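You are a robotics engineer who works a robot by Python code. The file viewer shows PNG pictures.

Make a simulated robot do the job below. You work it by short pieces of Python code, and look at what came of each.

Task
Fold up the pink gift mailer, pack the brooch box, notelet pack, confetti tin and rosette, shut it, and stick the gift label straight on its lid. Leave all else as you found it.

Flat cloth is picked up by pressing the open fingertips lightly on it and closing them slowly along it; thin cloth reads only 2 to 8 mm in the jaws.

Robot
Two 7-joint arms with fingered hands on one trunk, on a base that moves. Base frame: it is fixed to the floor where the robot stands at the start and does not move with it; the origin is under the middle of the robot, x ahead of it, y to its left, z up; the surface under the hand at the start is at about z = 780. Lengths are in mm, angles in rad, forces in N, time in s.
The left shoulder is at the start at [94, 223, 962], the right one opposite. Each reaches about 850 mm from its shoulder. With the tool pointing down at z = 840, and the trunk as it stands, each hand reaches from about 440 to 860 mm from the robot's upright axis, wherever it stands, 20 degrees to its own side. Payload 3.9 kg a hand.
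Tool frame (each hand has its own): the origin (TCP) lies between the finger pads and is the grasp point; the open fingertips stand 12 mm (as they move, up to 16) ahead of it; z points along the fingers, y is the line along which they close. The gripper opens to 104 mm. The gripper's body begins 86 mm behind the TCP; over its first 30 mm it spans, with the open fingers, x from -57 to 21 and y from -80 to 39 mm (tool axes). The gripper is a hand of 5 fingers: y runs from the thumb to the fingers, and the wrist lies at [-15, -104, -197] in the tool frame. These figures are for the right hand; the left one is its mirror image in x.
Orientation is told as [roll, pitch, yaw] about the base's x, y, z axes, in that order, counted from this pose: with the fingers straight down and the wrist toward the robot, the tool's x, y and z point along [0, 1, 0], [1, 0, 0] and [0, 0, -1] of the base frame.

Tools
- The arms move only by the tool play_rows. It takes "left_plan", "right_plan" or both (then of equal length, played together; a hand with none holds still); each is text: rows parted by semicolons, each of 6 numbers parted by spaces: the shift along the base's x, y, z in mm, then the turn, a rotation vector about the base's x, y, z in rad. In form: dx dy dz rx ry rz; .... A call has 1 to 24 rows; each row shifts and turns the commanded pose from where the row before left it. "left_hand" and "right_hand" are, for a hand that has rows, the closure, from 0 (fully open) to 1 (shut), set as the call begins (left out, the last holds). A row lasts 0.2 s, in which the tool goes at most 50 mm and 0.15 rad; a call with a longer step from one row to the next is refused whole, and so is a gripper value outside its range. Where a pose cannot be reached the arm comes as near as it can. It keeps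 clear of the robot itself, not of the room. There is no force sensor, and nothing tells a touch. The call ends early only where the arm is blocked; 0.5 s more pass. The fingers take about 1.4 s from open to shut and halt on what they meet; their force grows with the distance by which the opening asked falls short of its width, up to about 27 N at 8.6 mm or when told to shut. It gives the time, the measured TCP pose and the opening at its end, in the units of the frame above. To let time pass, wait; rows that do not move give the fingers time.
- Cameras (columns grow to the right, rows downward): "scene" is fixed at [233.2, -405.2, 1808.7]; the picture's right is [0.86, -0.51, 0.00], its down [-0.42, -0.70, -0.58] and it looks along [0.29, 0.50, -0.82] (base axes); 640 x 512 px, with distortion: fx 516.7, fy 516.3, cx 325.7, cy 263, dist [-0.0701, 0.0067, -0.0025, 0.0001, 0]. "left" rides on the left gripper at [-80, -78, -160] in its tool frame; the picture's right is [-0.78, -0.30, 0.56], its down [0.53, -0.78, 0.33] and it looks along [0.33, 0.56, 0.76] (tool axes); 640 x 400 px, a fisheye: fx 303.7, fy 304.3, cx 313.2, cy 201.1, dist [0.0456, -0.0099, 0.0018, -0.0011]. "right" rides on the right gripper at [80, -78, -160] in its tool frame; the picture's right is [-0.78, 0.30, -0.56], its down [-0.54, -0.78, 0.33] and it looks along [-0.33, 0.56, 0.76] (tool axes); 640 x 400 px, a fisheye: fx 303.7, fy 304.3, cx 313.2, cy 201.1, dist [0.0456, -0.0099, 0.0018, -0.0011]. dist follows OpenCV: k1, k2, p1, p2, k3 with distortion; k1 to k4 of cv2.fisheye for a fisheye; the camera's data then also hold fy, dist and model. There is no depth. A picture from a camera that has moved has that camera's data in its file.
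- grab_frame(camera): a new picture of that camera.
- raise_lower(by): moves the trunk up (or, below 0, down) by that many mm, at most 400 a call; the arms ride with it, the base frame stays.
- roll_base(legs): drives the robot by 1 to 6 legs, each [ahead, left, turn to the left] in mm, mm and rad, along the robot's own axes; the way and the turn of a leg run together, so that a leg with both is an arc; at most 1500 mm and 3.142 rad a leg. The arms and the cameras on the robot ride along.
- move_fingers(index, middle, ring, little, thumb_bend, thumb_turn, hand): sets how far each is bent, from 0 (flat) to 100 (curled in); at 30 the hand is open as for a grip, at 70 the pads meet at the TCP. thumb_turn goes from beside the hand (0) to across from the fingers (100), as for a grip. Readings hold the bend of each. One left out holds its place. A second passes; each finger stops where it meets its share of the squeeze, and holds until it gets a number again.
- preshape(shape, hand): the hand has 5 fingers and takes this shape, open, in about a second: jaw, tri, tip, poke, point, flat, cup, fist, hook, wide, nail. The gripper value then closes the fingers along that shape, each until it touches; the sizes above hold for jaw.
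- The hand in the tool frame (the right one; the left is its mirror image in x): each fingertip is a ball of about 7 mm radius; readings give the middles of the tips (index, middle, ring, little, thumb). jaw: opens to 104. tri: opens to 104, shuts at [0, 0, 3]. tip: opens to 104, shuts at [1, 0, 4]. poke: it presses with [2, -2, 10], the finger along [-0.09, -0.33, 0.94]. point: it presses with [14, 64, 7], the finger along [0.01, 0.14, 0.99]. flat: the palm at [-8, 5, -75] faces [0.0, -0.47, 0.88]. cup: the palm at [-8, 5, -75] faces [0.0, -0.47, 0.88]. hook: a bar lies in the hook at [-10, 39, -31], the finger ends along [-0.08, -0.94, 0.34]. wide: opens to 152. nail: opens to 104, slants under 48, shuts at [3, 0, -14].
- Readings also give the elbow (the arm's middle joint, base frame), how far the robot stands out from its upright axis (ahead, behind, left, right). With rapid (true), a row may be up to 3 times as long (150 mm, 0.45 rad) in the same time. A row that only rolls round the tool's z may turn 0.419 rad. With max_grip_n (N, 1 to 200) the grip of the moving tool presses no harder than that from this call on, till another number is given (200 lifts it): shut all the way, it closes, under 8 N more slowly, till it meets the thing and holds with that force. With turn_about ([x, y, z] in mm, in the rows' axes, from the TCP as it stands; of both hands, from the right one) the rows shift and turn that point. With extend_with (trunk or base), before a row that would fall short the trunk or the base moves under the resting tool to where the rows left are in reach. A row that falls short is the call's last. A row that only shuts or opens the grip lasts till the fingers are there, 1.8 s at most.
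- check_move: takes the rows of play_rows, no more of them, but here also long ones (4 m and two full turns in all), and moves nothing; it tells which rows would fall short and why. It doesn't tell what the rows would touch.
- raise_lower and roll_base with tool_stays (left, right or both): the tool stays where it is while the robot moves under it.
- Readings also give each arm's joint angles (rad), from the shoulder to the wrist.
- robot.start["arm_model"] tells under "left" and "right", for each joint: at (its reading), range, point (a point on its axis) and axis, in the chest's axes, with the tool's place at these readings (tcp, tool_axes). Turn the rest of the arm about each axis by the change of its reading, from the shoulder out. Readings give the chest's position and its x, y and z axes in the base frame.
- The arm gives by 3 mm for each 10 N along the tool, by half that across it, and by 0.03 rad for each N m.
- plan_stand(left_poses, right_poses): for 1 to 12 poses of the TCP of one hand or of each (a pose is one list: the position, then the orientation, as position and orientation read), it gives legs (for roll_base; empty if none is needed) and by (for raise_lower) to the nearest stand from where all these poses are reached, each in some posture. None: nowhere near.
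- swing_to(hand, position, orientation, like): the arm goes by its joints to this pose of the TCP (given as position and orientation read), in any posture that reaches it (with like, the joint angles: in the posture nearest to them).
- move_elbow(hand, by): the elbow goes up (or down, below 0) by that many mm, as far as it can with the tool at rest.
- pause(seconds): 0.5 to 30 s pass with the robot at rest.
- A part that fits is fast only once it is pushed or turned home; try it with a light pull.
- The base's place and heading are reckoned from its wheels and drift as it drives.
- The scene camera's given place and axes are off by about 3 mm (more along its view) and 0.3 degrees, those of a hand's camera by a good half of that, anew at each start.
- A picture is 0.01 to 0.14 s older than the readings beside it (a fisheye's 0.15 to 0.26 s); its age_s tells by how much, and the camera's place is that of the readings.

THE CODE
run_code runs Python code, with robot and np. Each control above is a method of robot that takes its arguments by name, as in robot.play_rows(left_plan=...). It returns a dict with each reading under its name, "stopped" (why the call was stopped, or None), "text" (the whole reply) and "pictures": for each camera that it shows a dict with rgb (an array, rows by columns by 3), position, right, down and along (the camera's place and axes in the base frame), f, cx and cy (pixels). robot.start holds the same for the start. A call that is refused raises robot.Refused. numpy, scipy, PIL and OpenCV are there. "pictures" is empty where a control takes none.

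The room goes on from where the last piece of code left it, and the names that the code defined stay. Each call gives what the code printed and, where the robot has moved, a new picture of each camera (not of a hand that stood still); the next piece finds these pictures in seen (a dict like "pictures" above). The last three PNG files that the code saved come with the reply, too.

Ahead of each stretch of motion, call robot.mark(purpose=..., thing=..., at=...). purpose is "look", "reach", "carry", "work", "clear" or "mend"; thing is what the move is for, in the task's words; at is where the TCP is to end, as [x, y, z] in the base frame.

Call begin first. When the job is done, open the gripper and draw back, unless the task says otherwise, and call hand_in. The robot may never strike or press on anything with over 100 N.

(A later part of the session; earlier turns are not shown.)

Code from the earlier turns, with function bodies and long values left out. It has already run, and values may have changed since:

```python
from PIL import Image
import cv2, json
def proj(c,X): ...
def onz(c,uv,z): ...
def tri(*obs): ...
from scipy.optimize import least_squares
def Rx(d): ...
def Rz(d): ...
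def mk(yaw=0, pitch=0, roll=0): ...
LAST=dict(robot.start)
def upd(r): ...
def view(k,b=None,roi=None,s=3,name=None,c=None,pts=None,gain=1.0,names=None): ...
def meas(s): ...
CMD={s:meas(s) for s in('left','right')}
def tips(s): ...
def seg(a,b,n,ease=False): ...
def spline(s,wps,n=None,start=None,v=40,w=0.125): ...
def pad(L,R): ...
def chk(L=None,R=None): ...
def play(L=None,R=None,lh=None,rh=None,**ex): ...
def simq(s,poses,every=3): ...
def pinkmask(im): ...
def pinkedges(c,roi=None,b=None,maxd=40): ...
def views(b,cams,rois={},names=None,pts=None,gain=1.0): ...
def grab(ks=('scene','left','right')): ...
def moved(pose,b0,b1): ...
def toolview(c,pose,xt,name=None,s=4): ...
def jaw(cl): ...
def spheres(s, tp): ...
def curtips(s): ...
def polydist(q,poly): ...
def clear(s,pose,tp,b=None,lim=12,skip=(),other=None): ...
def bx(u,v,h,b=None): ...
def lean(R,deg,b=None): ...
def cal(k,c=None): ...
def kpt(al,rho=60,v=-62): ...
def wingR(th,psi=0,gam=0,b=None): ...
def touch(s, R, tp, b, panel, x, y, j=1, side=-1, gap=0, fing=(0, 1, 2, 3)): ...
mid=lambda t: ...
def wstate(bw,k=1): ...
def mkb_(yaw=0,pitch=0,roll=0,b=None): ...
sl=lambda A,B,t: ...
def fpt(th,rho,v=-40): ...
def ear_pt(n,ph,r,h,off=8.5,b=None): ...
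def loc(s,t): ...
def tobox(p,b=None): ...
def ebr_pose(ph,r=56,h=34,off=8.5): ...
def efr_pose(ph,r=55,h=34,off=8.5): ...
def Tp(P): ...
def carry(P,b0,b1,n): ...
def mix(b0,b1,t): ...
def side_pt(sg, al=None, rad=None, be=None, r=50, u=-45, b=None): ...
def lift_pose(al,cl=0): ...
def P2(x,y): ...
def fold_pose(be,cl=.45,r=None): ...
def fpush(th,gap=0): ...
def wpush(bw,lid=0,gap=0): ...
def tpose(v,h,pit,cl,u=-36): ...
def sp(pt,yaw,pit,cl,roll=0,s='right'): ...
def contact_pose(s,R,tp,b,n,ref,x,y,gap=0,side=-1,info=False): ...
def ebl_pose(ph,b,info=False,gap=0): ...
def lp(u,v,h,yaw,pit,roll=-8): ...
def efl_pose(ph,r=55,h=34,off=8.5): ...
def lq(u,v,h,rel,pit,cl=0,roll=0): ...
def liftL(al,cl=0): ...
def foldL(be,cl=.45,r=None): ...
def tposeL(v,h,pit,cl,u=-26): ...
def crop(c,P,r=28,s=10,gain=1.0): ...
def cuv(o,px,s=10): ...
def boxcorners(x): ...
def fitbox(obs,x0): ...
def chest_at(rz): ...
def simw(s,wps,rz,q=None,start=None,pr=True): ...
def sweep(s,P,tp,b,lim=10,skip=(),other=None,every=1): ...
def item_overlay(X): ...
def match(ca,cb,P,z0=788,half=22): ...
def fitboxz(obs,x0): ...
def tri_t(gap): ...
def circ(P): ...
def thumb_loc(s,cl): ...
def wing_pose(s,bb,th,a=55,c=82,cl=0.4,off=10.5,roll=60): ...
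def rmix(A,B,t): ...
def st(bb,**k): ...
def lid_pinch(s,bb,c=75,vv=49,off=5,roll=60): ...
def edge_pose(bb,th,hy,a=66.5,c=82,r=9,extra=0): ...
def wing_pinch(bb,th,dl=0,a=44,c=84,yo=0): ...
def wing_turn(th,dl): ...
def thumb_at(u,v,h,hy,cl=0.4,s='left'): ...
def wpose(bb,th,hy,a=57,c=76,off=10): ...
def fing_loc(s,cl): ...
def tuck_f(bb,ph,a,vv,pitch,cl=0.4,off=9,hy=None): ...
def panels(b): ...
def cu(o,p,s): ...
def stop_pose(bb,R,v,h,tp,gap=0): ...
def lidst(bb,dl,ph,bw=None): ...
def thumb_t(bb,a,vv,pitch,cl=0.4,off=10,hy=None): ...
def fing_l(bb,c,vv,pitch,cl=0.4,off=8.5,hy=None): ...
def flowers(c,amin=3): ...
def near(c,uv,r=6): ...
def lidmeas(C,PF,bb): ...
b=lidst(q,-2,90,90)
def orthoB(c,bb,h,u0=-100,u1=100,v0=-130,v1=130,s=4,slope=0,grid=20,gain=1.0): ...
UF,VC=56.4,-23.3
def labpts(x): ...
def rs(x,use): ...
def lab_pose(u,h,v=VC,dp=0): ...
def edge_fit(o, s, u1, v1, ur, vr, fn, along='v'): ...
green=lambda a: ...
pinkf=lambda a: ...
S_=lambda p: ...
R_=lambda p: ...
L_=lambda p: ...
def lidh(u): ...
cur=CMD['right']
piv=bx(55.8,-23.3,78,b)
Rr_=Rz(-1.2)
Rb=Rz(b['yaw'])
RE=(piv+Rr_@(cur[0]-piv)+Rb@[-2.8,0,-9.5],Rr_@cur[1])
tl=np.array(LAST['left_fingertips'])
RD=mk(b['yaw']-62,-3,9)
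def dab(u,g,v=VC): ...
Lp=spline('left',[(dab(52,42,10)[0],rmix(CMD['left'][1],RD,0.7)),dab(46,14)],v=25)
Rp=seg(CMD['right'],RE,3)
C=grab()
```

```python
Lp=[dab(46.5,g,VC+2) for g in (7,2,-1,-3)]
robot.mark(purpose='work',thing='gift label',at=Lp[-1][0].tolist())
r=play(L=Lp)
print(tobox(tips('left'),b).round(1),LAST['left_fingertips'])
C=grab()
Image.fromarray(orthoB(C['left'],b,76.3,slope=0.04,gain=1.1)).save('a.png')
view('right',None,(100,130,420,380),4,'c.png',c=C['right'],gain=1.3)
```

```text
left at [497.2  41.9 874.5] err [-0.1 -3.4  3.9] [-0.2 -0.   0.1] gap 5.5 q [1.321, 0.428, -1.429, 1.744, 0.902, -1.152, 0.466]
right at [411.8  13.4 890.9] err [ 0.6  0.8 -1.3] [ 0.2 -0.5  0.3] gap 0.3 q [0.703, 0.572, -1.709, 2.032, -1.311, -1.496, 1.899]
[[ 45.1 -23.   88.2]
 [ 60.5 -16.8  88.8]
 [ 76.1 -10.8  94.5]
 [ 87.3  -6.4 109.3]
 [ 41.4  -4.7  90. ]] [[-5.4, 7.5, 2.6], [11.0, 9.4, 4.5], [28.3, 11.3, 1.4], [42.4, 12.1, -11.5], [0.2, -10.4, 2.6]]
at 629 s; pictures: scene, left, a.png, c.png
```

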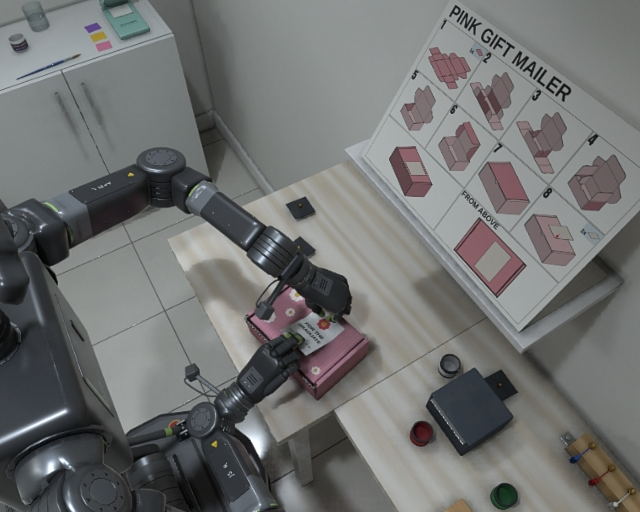

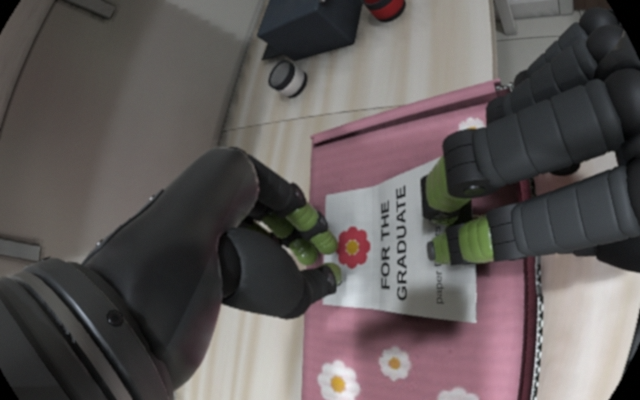

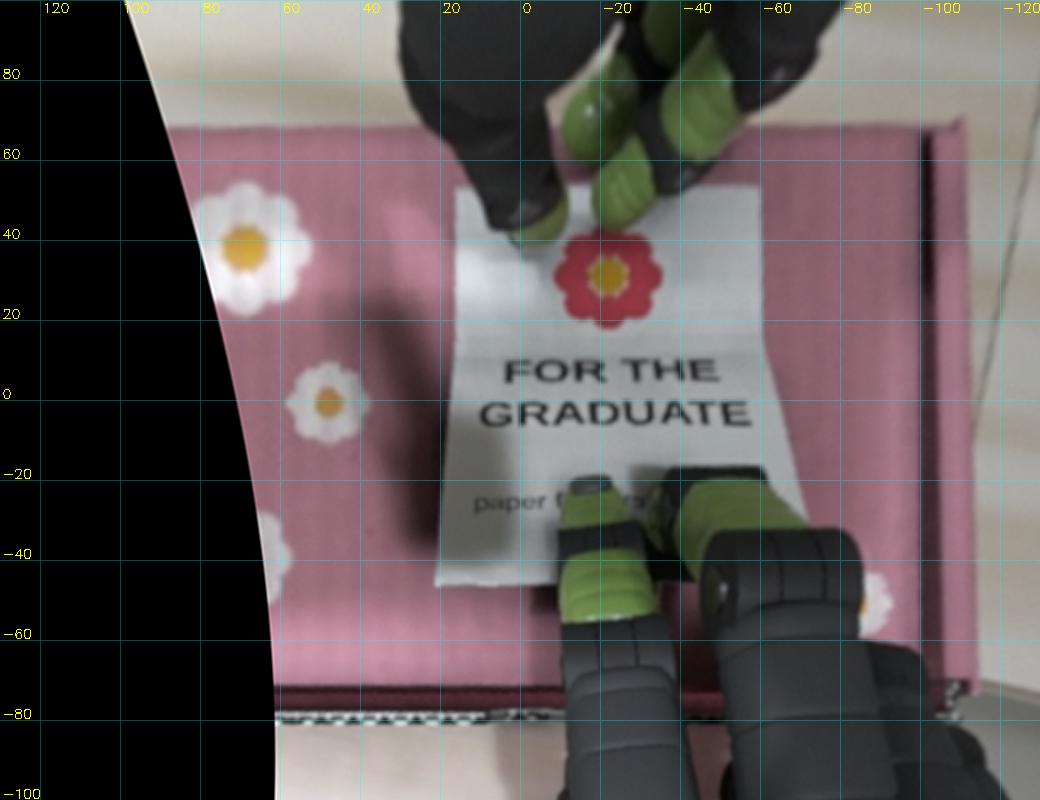

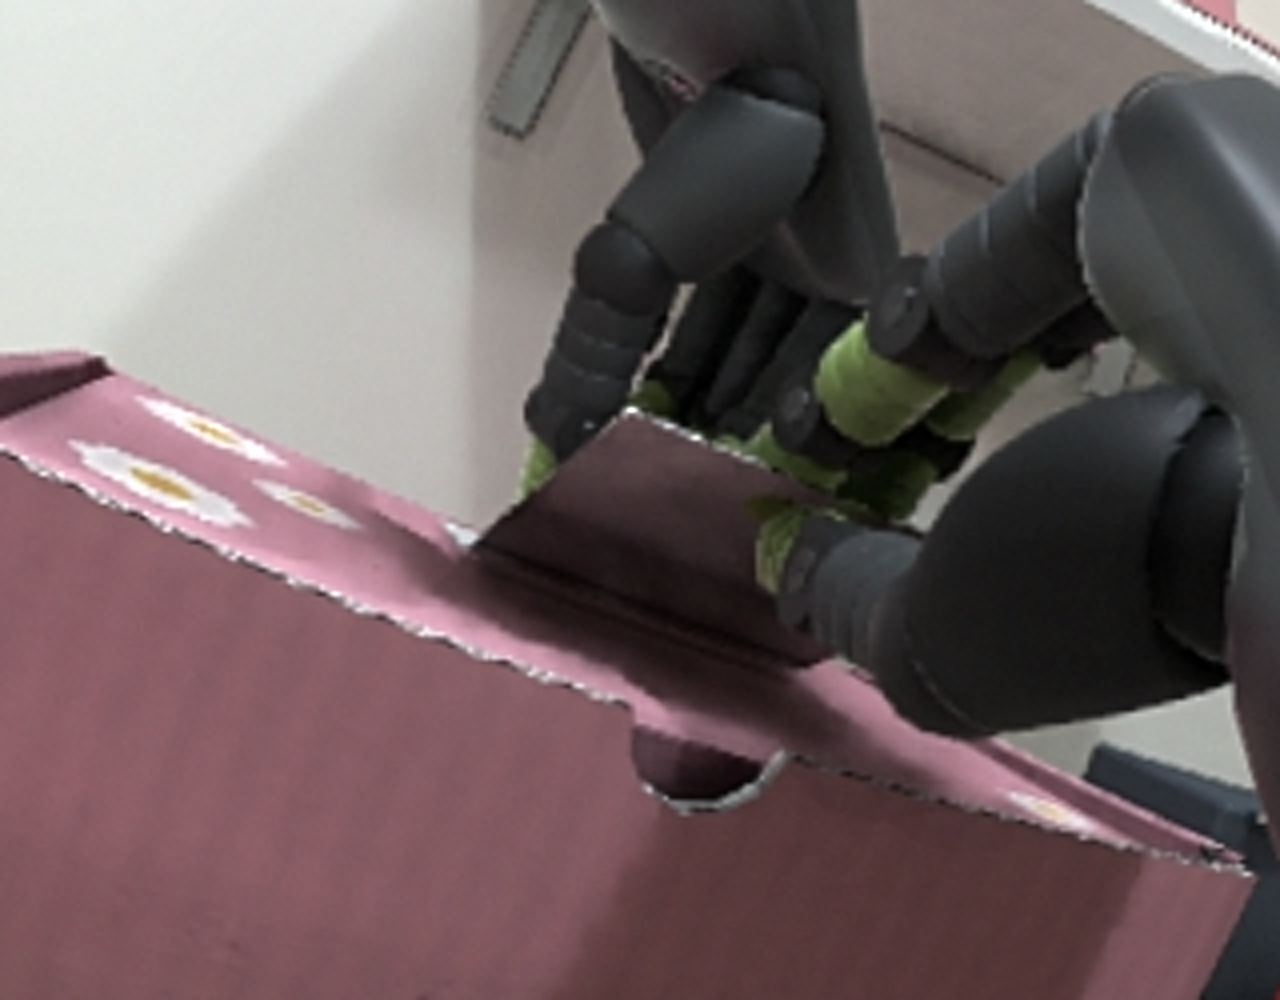

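```python
cur=CMD['right']
Rp=[(cur[0]+Rb@d,cur[1]) for d in ([0,0,1],[0,0,2.5],[-1,0,3],[-8,0,3],[-20,0,3],[-36,-2,4],[-52,-8,7])]
robot.mark(purpose='clear',thing='gift label',at=Rp[-1][0].tolist())
chk(R=Rp)
r=play(R=Rp,rh=0.87)
C=grab()
Image.fromarray(orthoB(C['left'],b,76.3,slope=0.04,gain=1.1)).save('a.png')
Image.fromarray(orthoB(C['scene'],b,76.3,slope=0.04,gain=1.1)).save('b.png')
view('right',None,(100,130,420,380),4,'c.png',c=C['right'],gain=1.3)
```

```text
every row is in reach
right fingertips at the last pose, as now bent (base frame): [[365.0, 2.0, 900.0], [369.0, -15.0, 901.0], [306.0, -47.0, 914.0], [303.0, -59.0, 913.0], [362.0, -6.0, 892.0]]
left at [496.   40.7 873.2] err [-1.3 -4.6  2.6] [-0.3 -0.   0.1] gap 5.5 q [1.321, 0.429, -1.429, 1.745, 0.904, -1.154, 0.466]
right at [360.7  -7.  900.2] err [-1.7  0.2  1. ] [ 0.2 -0.4 -0.4] gap 14.5 q [0.635, 0.641, -1.77, 2.161, -1.415, -1.571, 1.84]
at 632 s; pictures: scene, right, a.png, b.png, c.png
```

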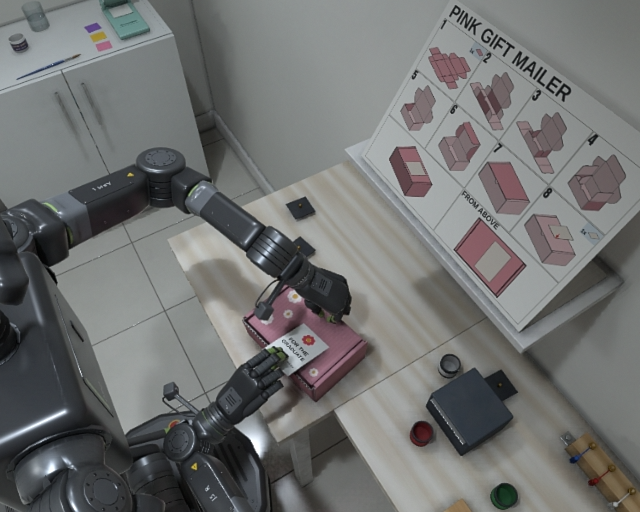

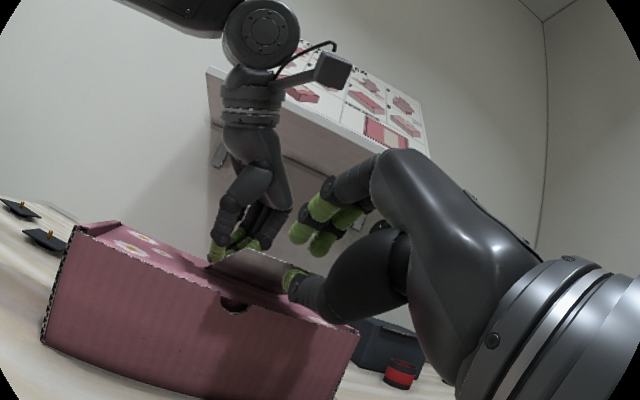

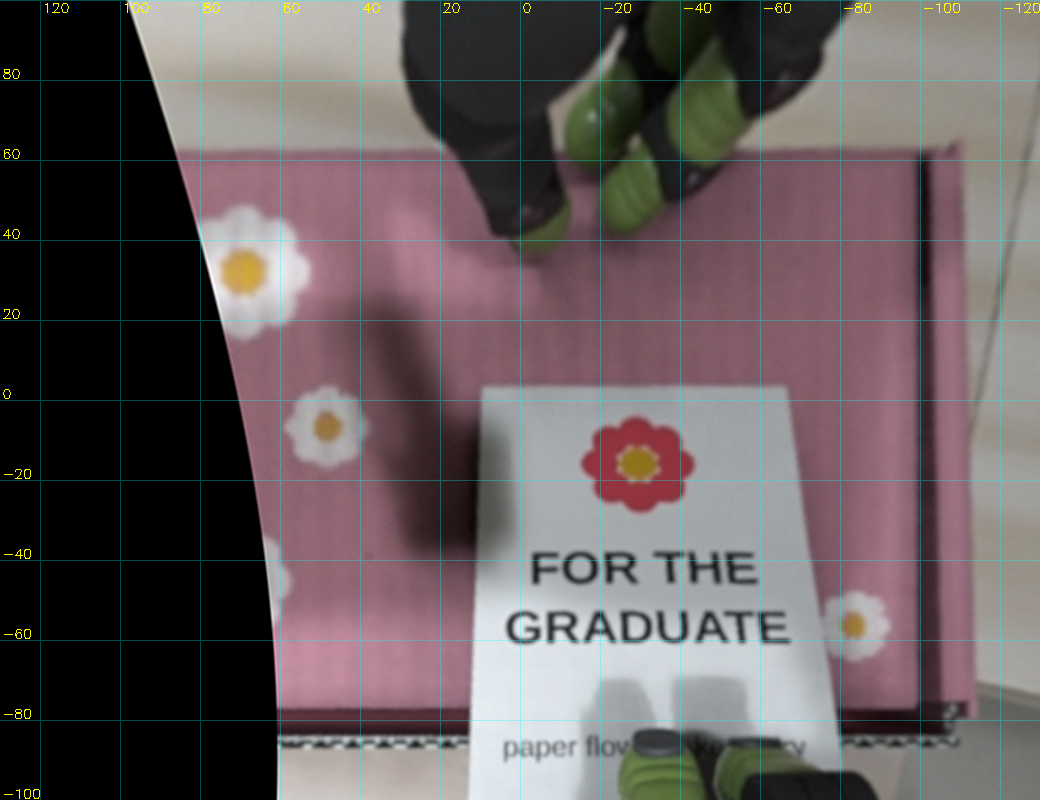

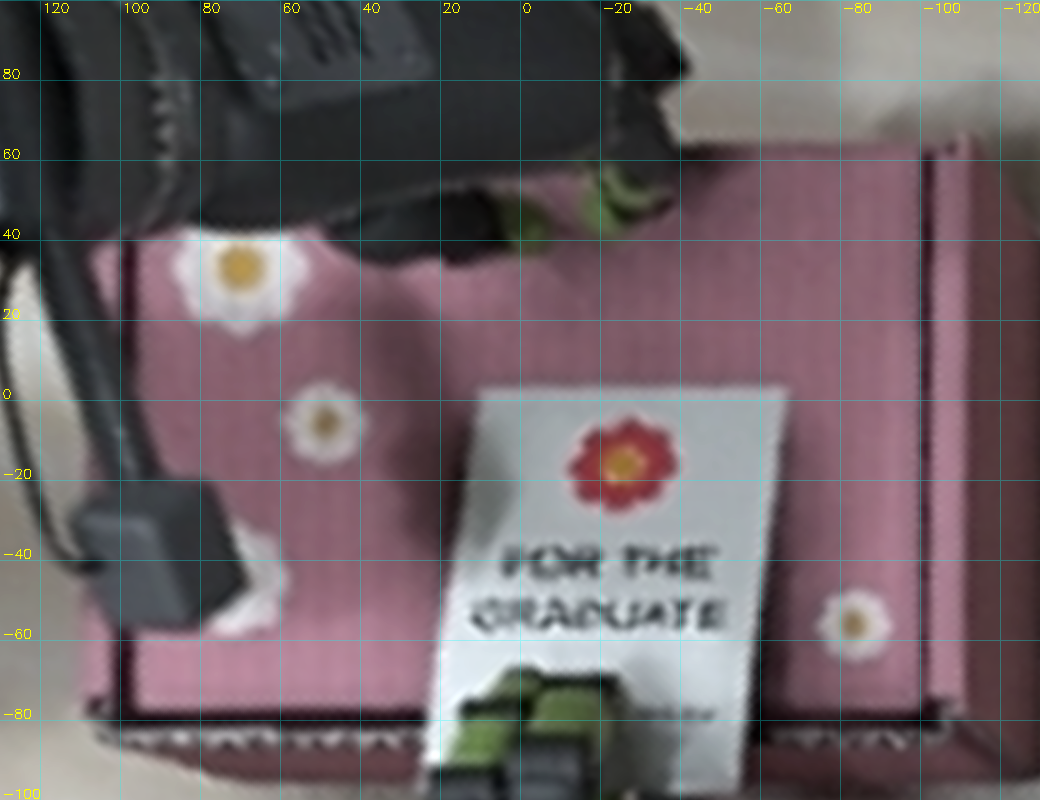

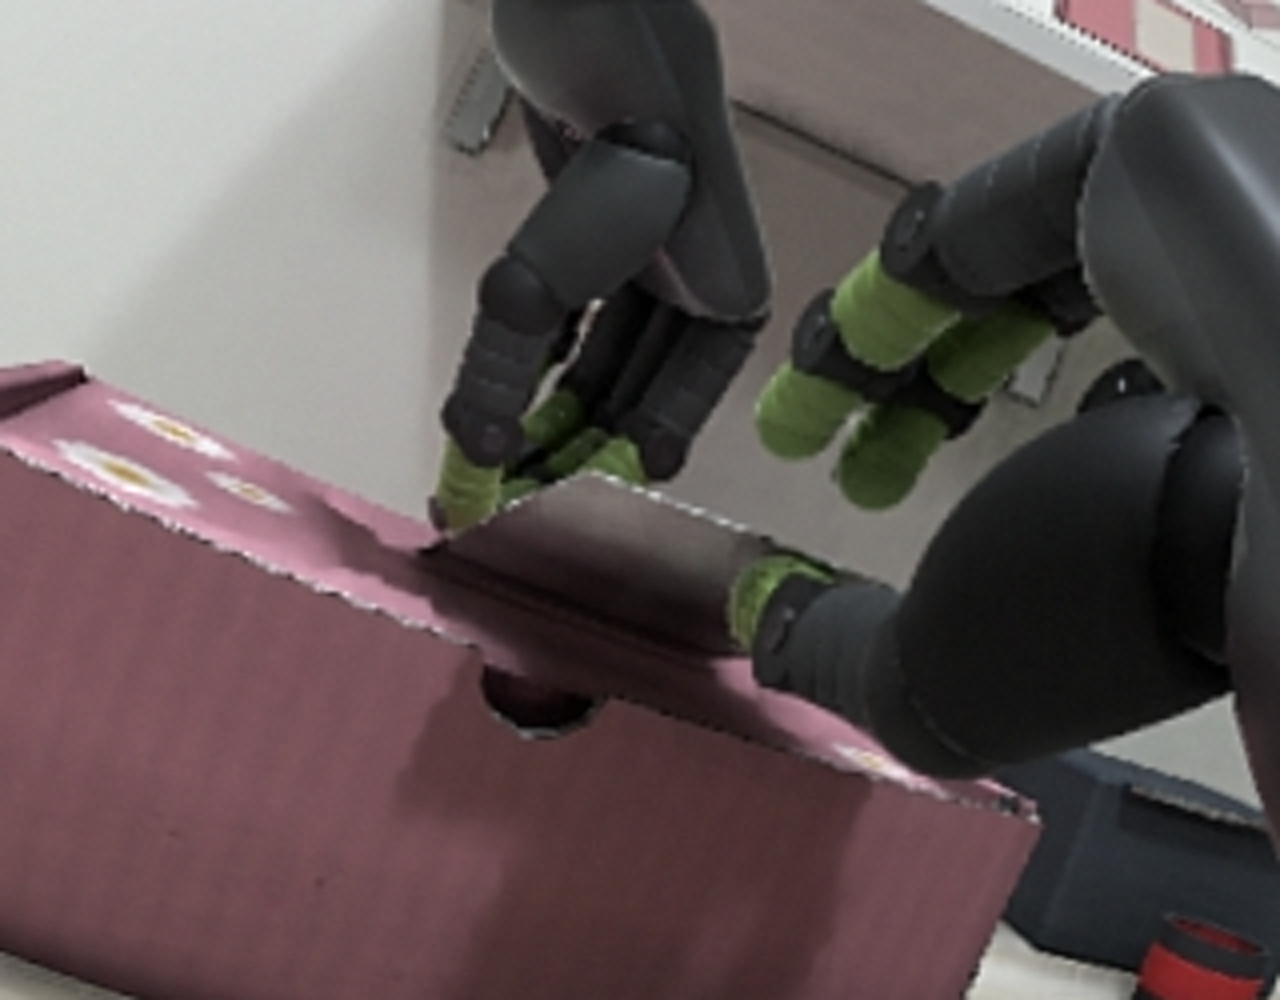

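```python
RK=mk(b['yaw']-62,30,0)
cur=CMD['left']
tipK=np.array([-2,-2,3.])
def poke(u,g,v,bb=None,R=None):
    R=RK if R is None else R; bb=bb or b
    return (bx(u,v,lidh(u)+7.5+g,bb)-R@tipK,R)
LW=poke(62,62,32)
Lp=spline('left',[(cur[0]+[0,0,14],cur[1]),(poke(56,45,5)[0],rmix(cur[1],RK,0.45)),LW],v=25)
sweep('left',Lp[1:],curtips('left'),b,lim=12,other=([meas('right')],curtips('right')))
simq('left',Lp,3)
robot.mark(purpose='mend',thing='gift label',at=CMD['right'][0].tolist())
r=play(R=[CMD['right']]*7,rh=1.0,max_grip_n=6)
robot.mark(purpose='mend',thing='gift label',at=LW[0].tolist())
r=play(L=Lp,max_grip_n=27)
upd(robot.preshape(shape='poke',hand='left'))
print(LAST['left_fingertips'],LAST['left_bend'],LAST['right_fingertips'],LAST['right_finger_gap'])
C=grab()
Image.fromarray(orthoB(C['left'],b,76.3,slope=0.04,gain=1.1,u0=-130)).save('a.png')
Image.fromarray(orthoB(C['scene'],b,76.3,slope=0.04,gain=1.1,u0=-130)).save('b.png')
view('right',None,(100,80,420,380),3.5,'c.png',c=C['right'],gain=1.3)
```

```text
2 [ 1.26  0.63 -1.33  1.89  0.89 -0.93  0.45] 0.0 0.0 elb [ 284.  444. 1060.] wr [ 409.  169. 1089.]
5 [ 1.08  0.84 -1.23  1.98  0.82 -0.51  0.44] 0.0 0.0 elb [ 226.  498. 1039.] wr [ 390.  244. 1053.]
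left at [496.5  40.9 873.1] err [-0.8 -4.4  2.5] [-0.3 -0.1  0.1] gap 5.5 q [1.321, 0.429, -1.429, 1.745, 0.902, -1.152, 0.466]
right at [361.1  -6.7 899.9] err [-1.3  0.5  0.7] [ 0.2 -0.4 -0.3] gap 0.9 q [0.635, 0.641, -1.77, 2.161, -1.415, -1.569, 1.84]
left at [503.8  90.8 934.2] err [-0. -1.  0.] [0.4 0.2 0.1] gap 5.3 q [1.08, 0.833, -1.216, 1.984, 0.812, -0.538, 0.443]
right at [363.3  -6.9 899.1] err [ 0.9  0.3 -0.1] [ 0.2 -0.5 -0.4] gap 0.4 q [0.635, 0.641, -1.77, 2.161, -1.415, -1.569, 1.84]
[[-2.1, 4.6, 4.5], [8.6, -3.3, -45.1], [25.4, -7.3, -51.7], [38.0, -9.3, -55.9], [-9.6, -1.1, -38.2]] [69.0, 92.0, 93.0, 93.0, 100.0, 96.0] [[8.6, 3.6, 2.7], [-8.0, 2.7, 2.9], [-24.5, -3.7, -66.6], [-37.3, -5.7, -70.4], [0.4, -9.4, 2.3]] 0.4
at 638 s; pictures: scene, right, left, a.png, b.png, c.png
```

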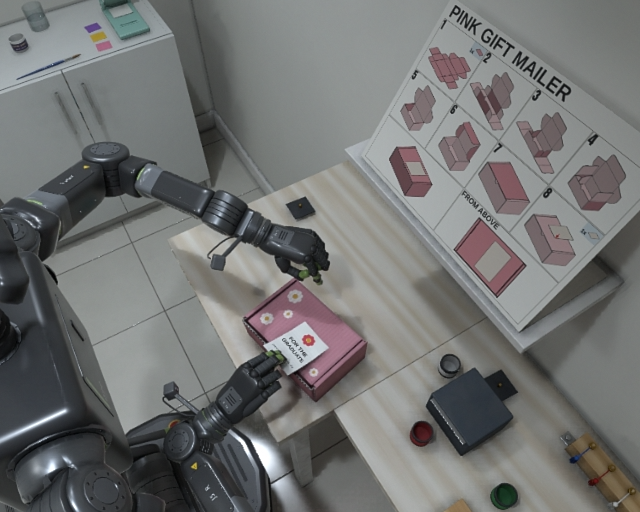

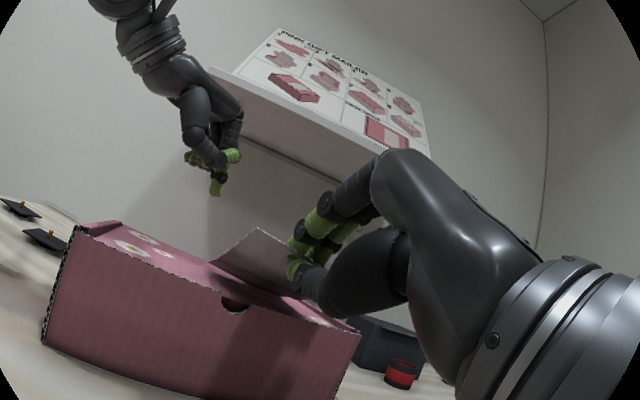

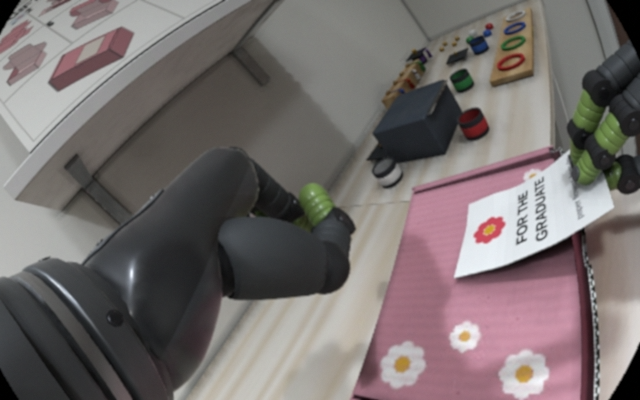

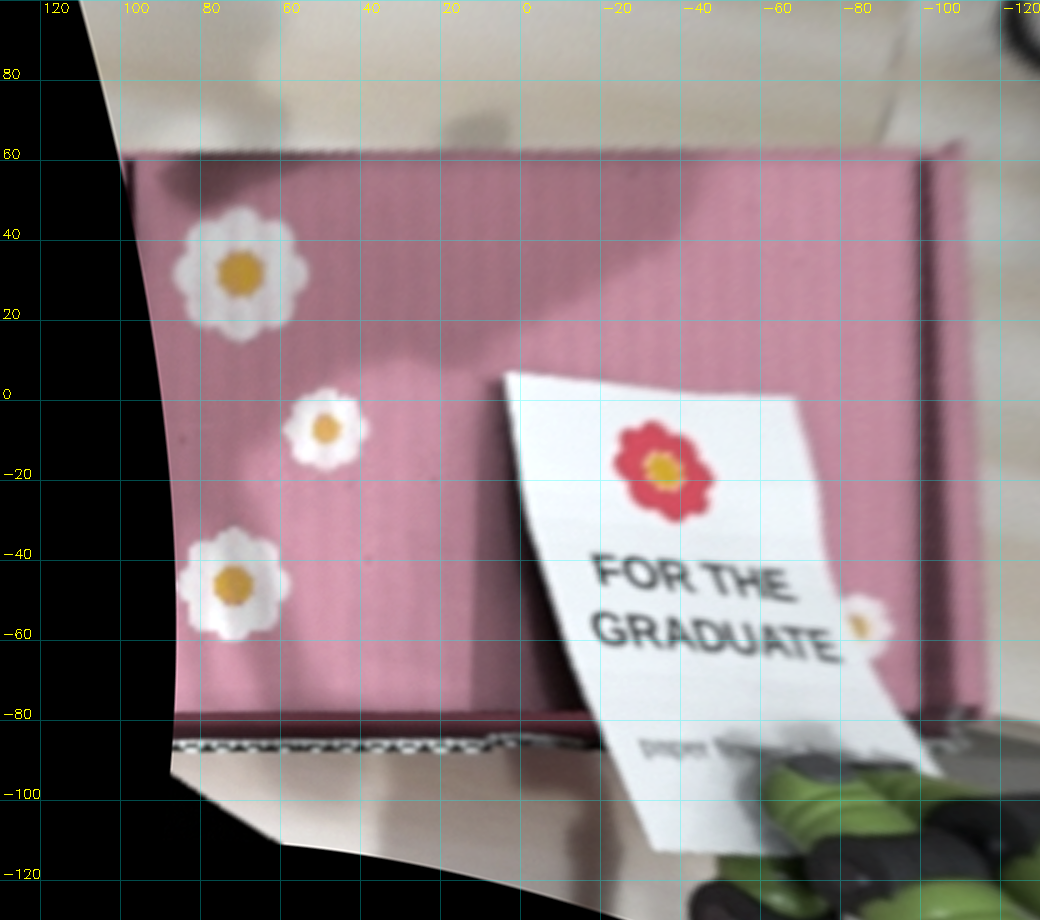

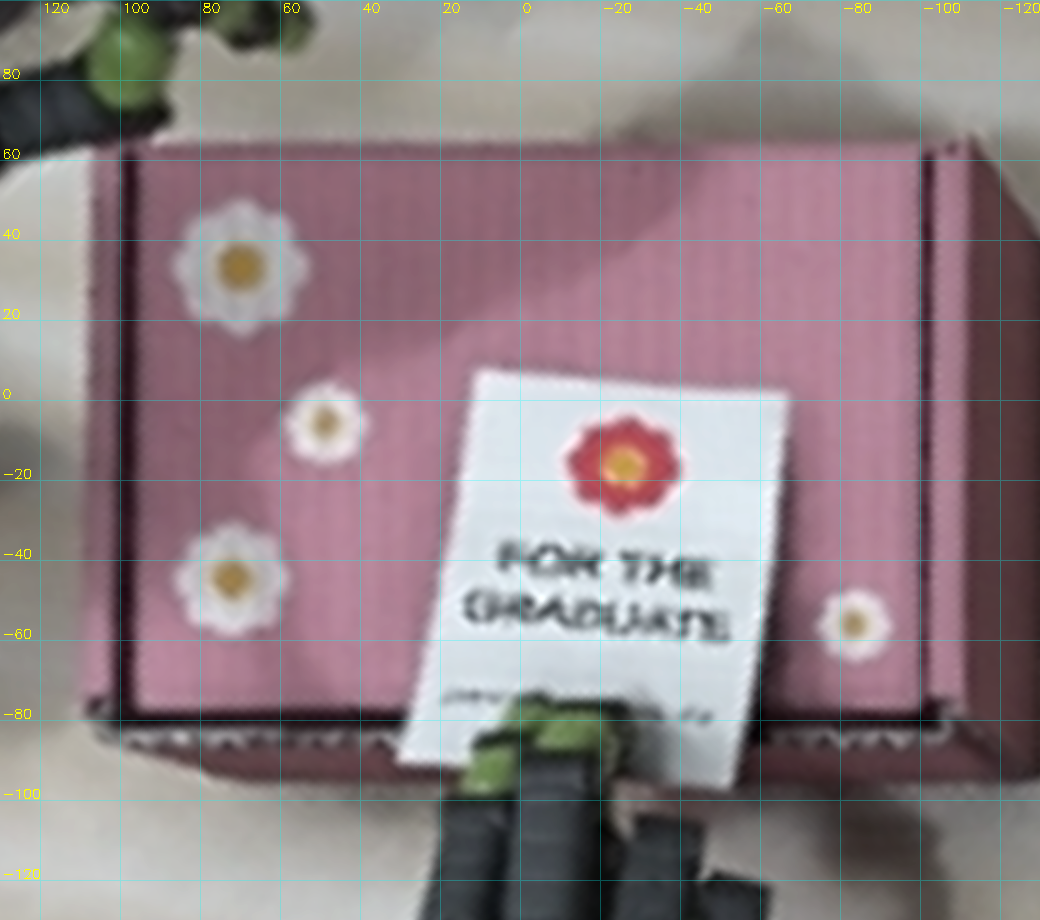

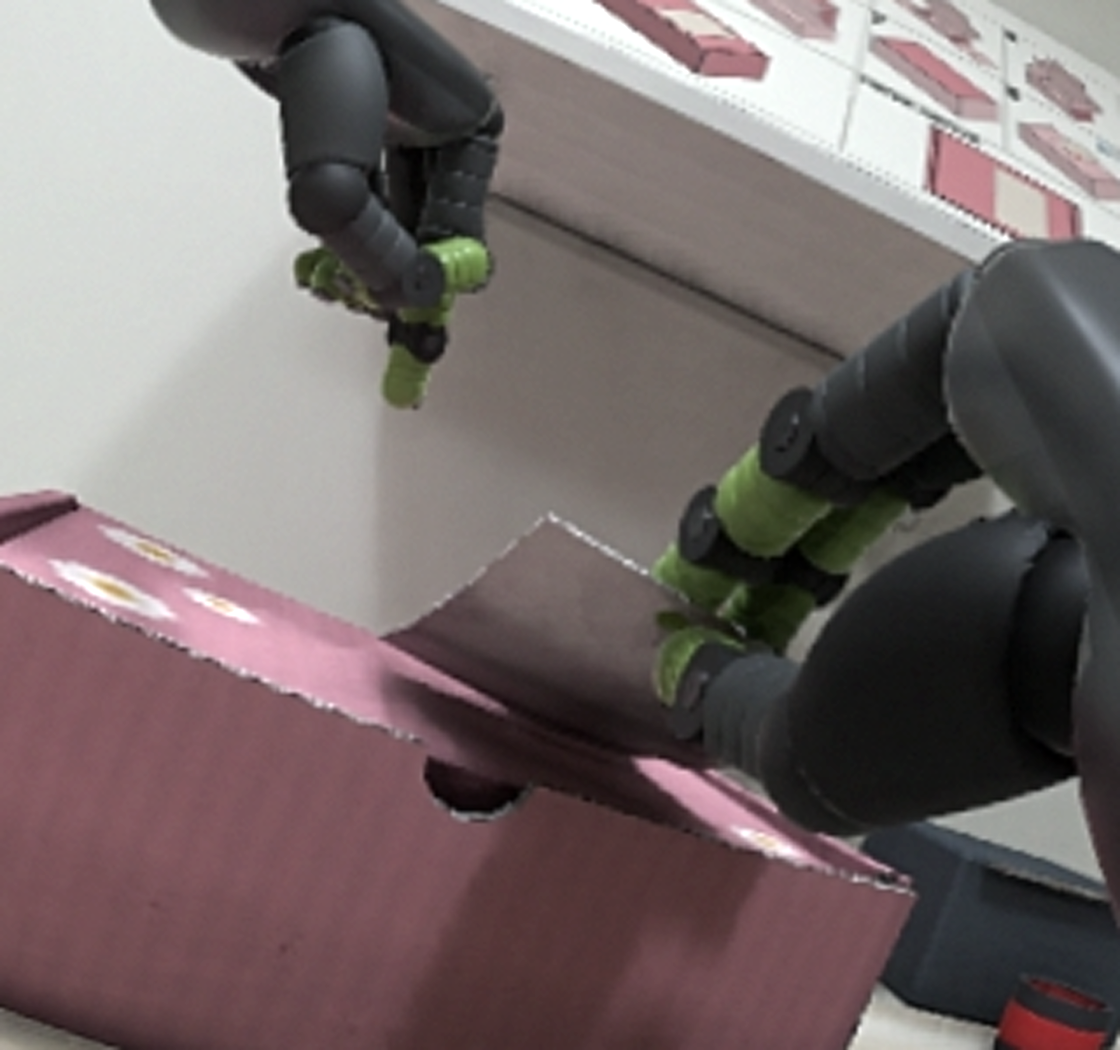

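```python
b0_=dict(b)
o_=bx(-5.9,0.2,0,b); b=st(b,x=o_[0],y=o_[1],yaw=b['yaw']+0.25); Rb=Rz(b['yaw']); YL=b['yaw']-0.05
cur=CMD['right']
Rlev=Rz(YL)@Rx(-9)@Rz(-YL)@cur[1]
HOV=(bx(-27,-23.5,161,b),Rlev)
print(tobox(cur[0],b))
Rp=spline('right',[(cur[0]+Rb@[5,0,14],rmix(cur[1],Rlev,0.5)),(cur[0]+Rb@[16,1,36],Rlev),(cur[0]+Rb@[36,4,46],Rlev),HOV],v=14)
sweep('right',Rp,curtips('right'),b,lim=14,other=([meas('left')],curtips('left')))
robot.mark(purpose='mend',thing='gift label',at=HOV[0].tolist())
r=play(R=Rp)
print(LAST['right_fingertips'])
C=grab()
views(None,C,{'scene':(230,250,400,420),'left':(360,60,640,320),'right':(100,130,420,380)},gain=1.1)
```

```text
[-90.788 -30.729 116.74 ]
left at [503.6  90.9 934.5] err [-0.2 -0.9  0.3] [0.4 0.5 0. ] gap 0.0 q [1.079, 0.833, -1.216, 1.984, 0.812, -0.539, 0.443]
right at [423.4  13.7 941.3] err [ 0.7 -1.1 -2.2] [ 0.2 -0.5 -0.1] gap 1.1 q [0.801, 0.602, -1.679, 2.164, -1.206, -1.452, 1.651]
[[8.4, 1.8, 2.5], [-9.2, 1.6, 3.4], [-24.5, -3.7, -66.6], [-37.3, -5.7, -70.4], [0.4, -9.4, 2.3]]
at 641 s; pictures: scene, right, a.png, b.png, c.png
```

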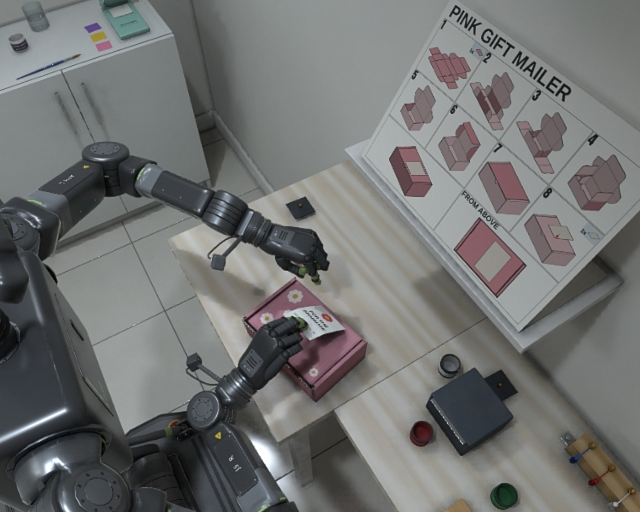

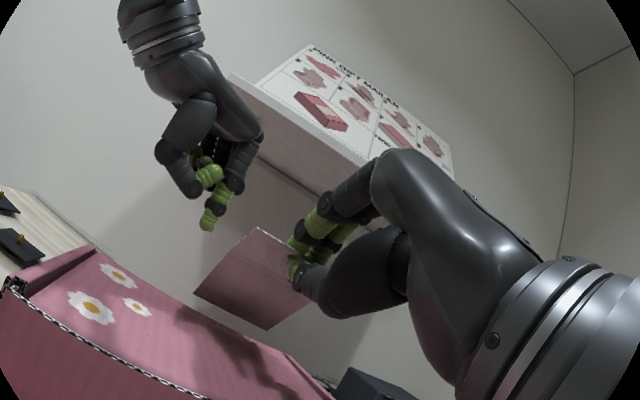

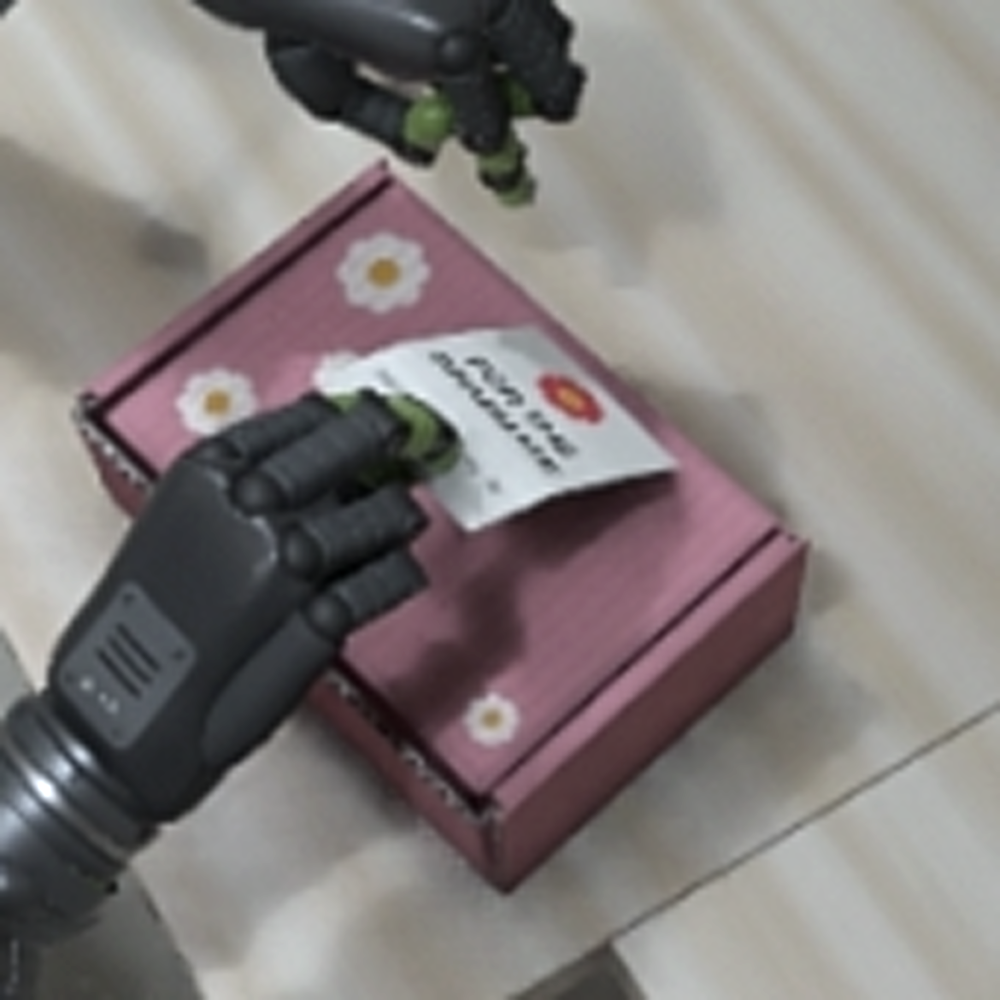

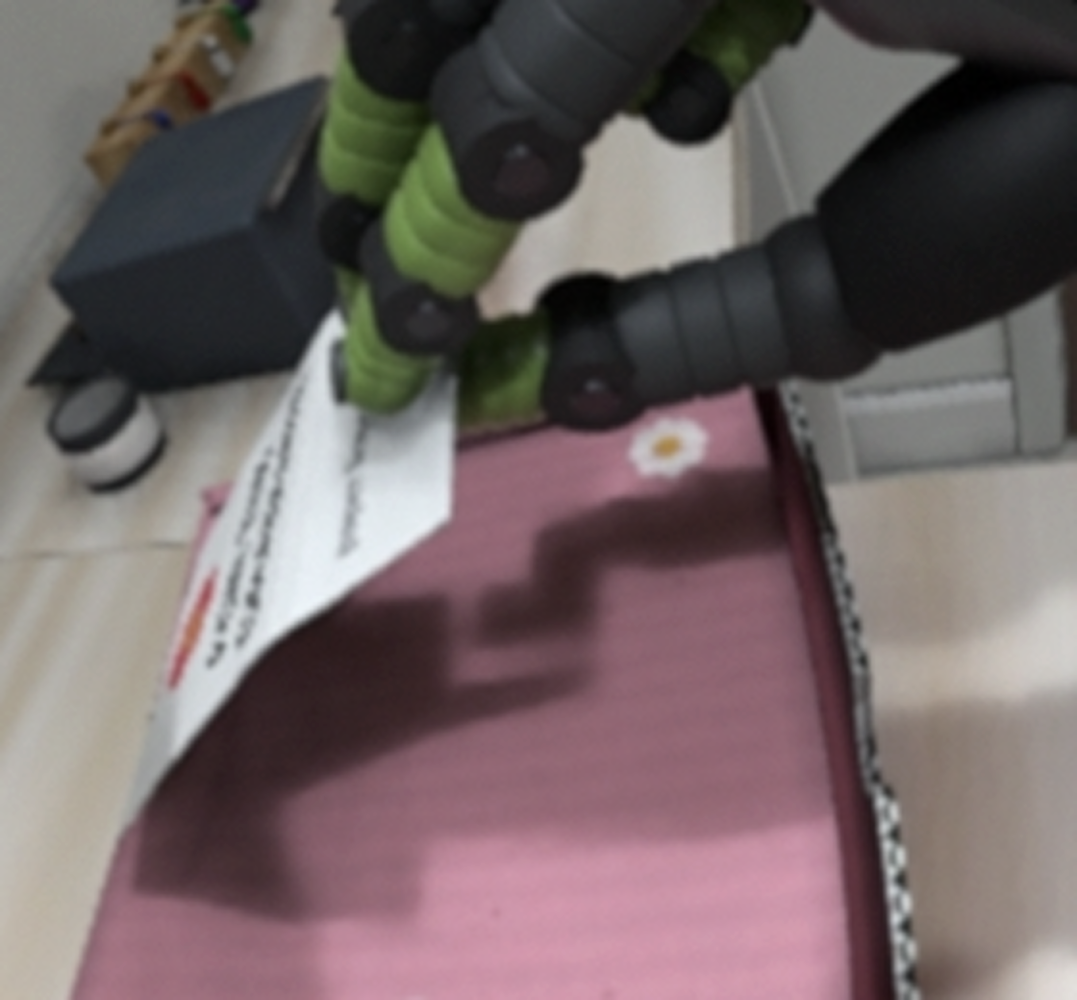

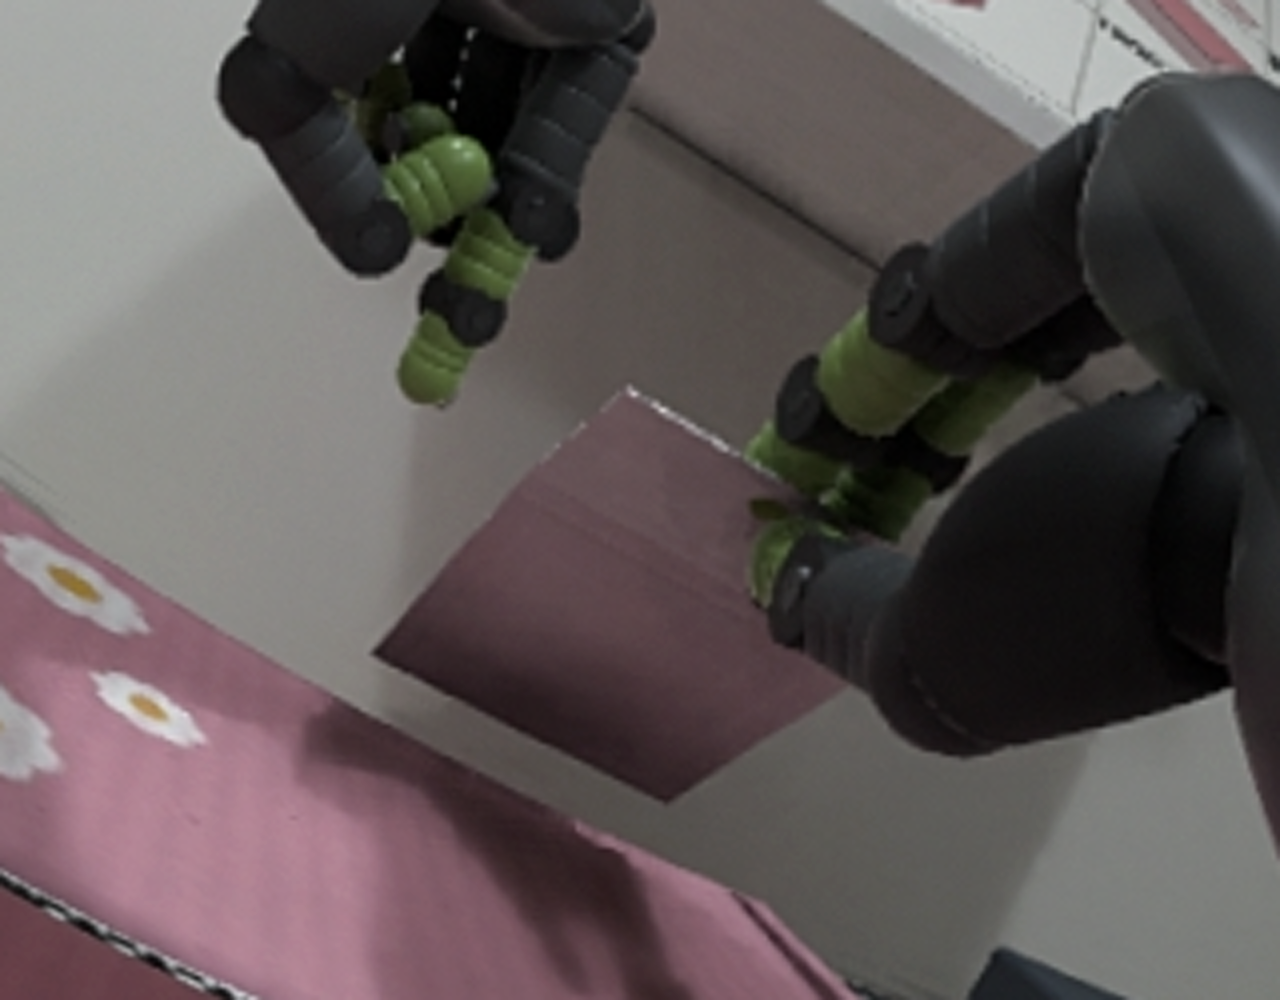

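```python
S_=lambda p:cu((230,250),p,1000/170); R_=lambda p:cu((100,130),p,4); L_=lambda p:cu((360,60),p,1000/260)
obs={'NL':[('left',L_((452,519))),('right',R_((628,386)))],
'FL':[('scene',S_((532,324))),('left',L_((124,832))),('right',R_((371,653)))],
'FR':[('scene',S_((679,471))),('right',R_((667,804)))],
'NR':[('scene',S_((470,533)))],
'KL':[('scene',S_((408,338))),('left',L_((272,645))),('right',R_((512,492)))],
'KR':[('scene',S_((555,494)))]}
for use in (('scene','left','right'),('left','right'),('scene','right')):
    s=least_squares(rs,[-34,-20,163,0,0,36,19,92,66,76.2],args=(use,)); print(use,s.x.round(1),np.abs(s.fun).max().round(2))
    if len(use)==3: XL=s.x
P=labpts(XL); print({k:tobox(v,b).round(1).tolist() for k,v in P.items()})
print(tobox(meas('right')[0],b))
for k in ('left','scene'):
    for n,(u,v) in dict(A=(39,69.6),B=(0.2,48.3),C=(-38.8,71.7),D=(-50.5,-83.5)).items():
        uv=near(C[k],proj(C[k],bx(u,v,lidh(u),b)).ravel(),5)
        if uv is not None: print(k,n,tobox(onz(C[k],uv,782.5+lidh(u)),b).round(1))
```

```text
('scene', 'left', 'right') [-35.3 -22.3 159.8  -3.4  -1.3  35.   19.7  89.7  66.5  75.7] 1.29
('left', 'right') [-35.8 -21.6 159.5  -3.9  -0.8  34.6  19.8  89.3  66.1  74.8] 1.16
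('scene', 'right') [-34.4 -23.  160.3  -3.1  -0.9  37.   21.7  90.   67.5  76.2] 0.41
{'NL': [-33.1, 15.5, 158.9], 'NR': [-37.5, -60.0, 160.7], 'KL': [1.8, 13.0, 139.2], 'KR': [-2.7, -62.5, 141.0], 'FL': [56.4, 8.7, 92.4], 'FR': [52.0, -66.8, 94.2]}
[-26.593 -24.772 158.8  ]
left A [37.7 69.6 77.7]
left B [-1.3 48.5 76.2]
left C [-40.1  72.   74.7]
left D [-52.  -83.5  74.3]
scene A [39.7 69.3 77.7]
scene C [-38.3  72.3  74.7]
at 641 s; pictures: none, as the robot has not moved
```

```python
p0,R0_=meas('right'); P=labpts(XL)
NMl=((P['NL']+P['NR'])/2-p0)@R0_; FMl=((P['FL']+P['FR'])/2-p0)@R0_
Rcur=Rz(b['yaw']+XL[3]+0.3)@Rx(XL[4]+0.2); RH2=Rz(YL)@Rcur.T@R0_
Rbias=CMD['right'][1]@R0_.T; pbias=np.zeros(3)
hz=lidh(UF)+0.3
d=(RH2@(FMl-NMl))@Rz(YL); print(d)
Rp=[lab_pose(UF-d[0]-1,hz-d[2]+g) for g in (10,5,0)]
Rp+=[lab_pose(UF-np.sqrt(113.3**2-h*h),hz+h) for h in (60,53,47,42,37.5)]
for p,R in Rp: print(tobox(p,b).round(1))
print(clear('right',Rp[-1],tri_t(21),b,lim=30))
robot.mark(purpose='carry',thing='gift label',at=Rp[-1][0].tolist())
r=play(R=Rp)
C=grab()
for k,n in(('left','a.png'),('scene','b.png')):
    o=orthoB(C[k],b,76.3,slope=0.04,grid=0)
    print(k,'label far',edge_fit(o,4,100,130,(48,62),(-57,10),green),'lid back',edge_fit(o,4,100,130,(63,76),(-85,35),pinkf))
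    Image.fromarray(orthoB(C[k],b,76.3,slope=0.04,gain=1.1)).save(n)
view('right',None,(100,130,420,380),4,'c.png',c=C['right'],gain=1.3)
```

```text
[ 89.733  -0.702 -66.5  ]
[-25.5 -25.3 154.1]
[-25.5 -25.3 149.1]
[-25.5 -25.3 144.1]
[-30.9 -25.3 137.6]
[-34.9 -25.3 130.6]
[-37.9 -25.3 124.6]
[-40.  -25.3 119.6]
[-41.7 -25.3 115.1]
fw:t 6,tT 29; lid:t 9,tT 13; tuck:t 11,tT 25
left at [503.5  90.8 934.5] err [-0.3 -1.   0.3] [0.4 0.5 0. ] gap 0.0 q [1.082, 0.833, -1.216, 1.986, 0.813, -0.541, 0.443]
right at [409.2  10.2 896.6] err [ 0.3  0.6 -1. ] [ 0.1 -0.6  0.1] gap 1.2 q [0.745, 0.628, -1.742, 2.07, -1.326, -1.426, 1.815]
left label far (58.1, 0.84) lid back (68.0, 0.0)
scene label far (58.8, 0.82) lid back (69.9, 0.07)
at 643 s; pictures: scene, right, a.png, b.png, c.png
```

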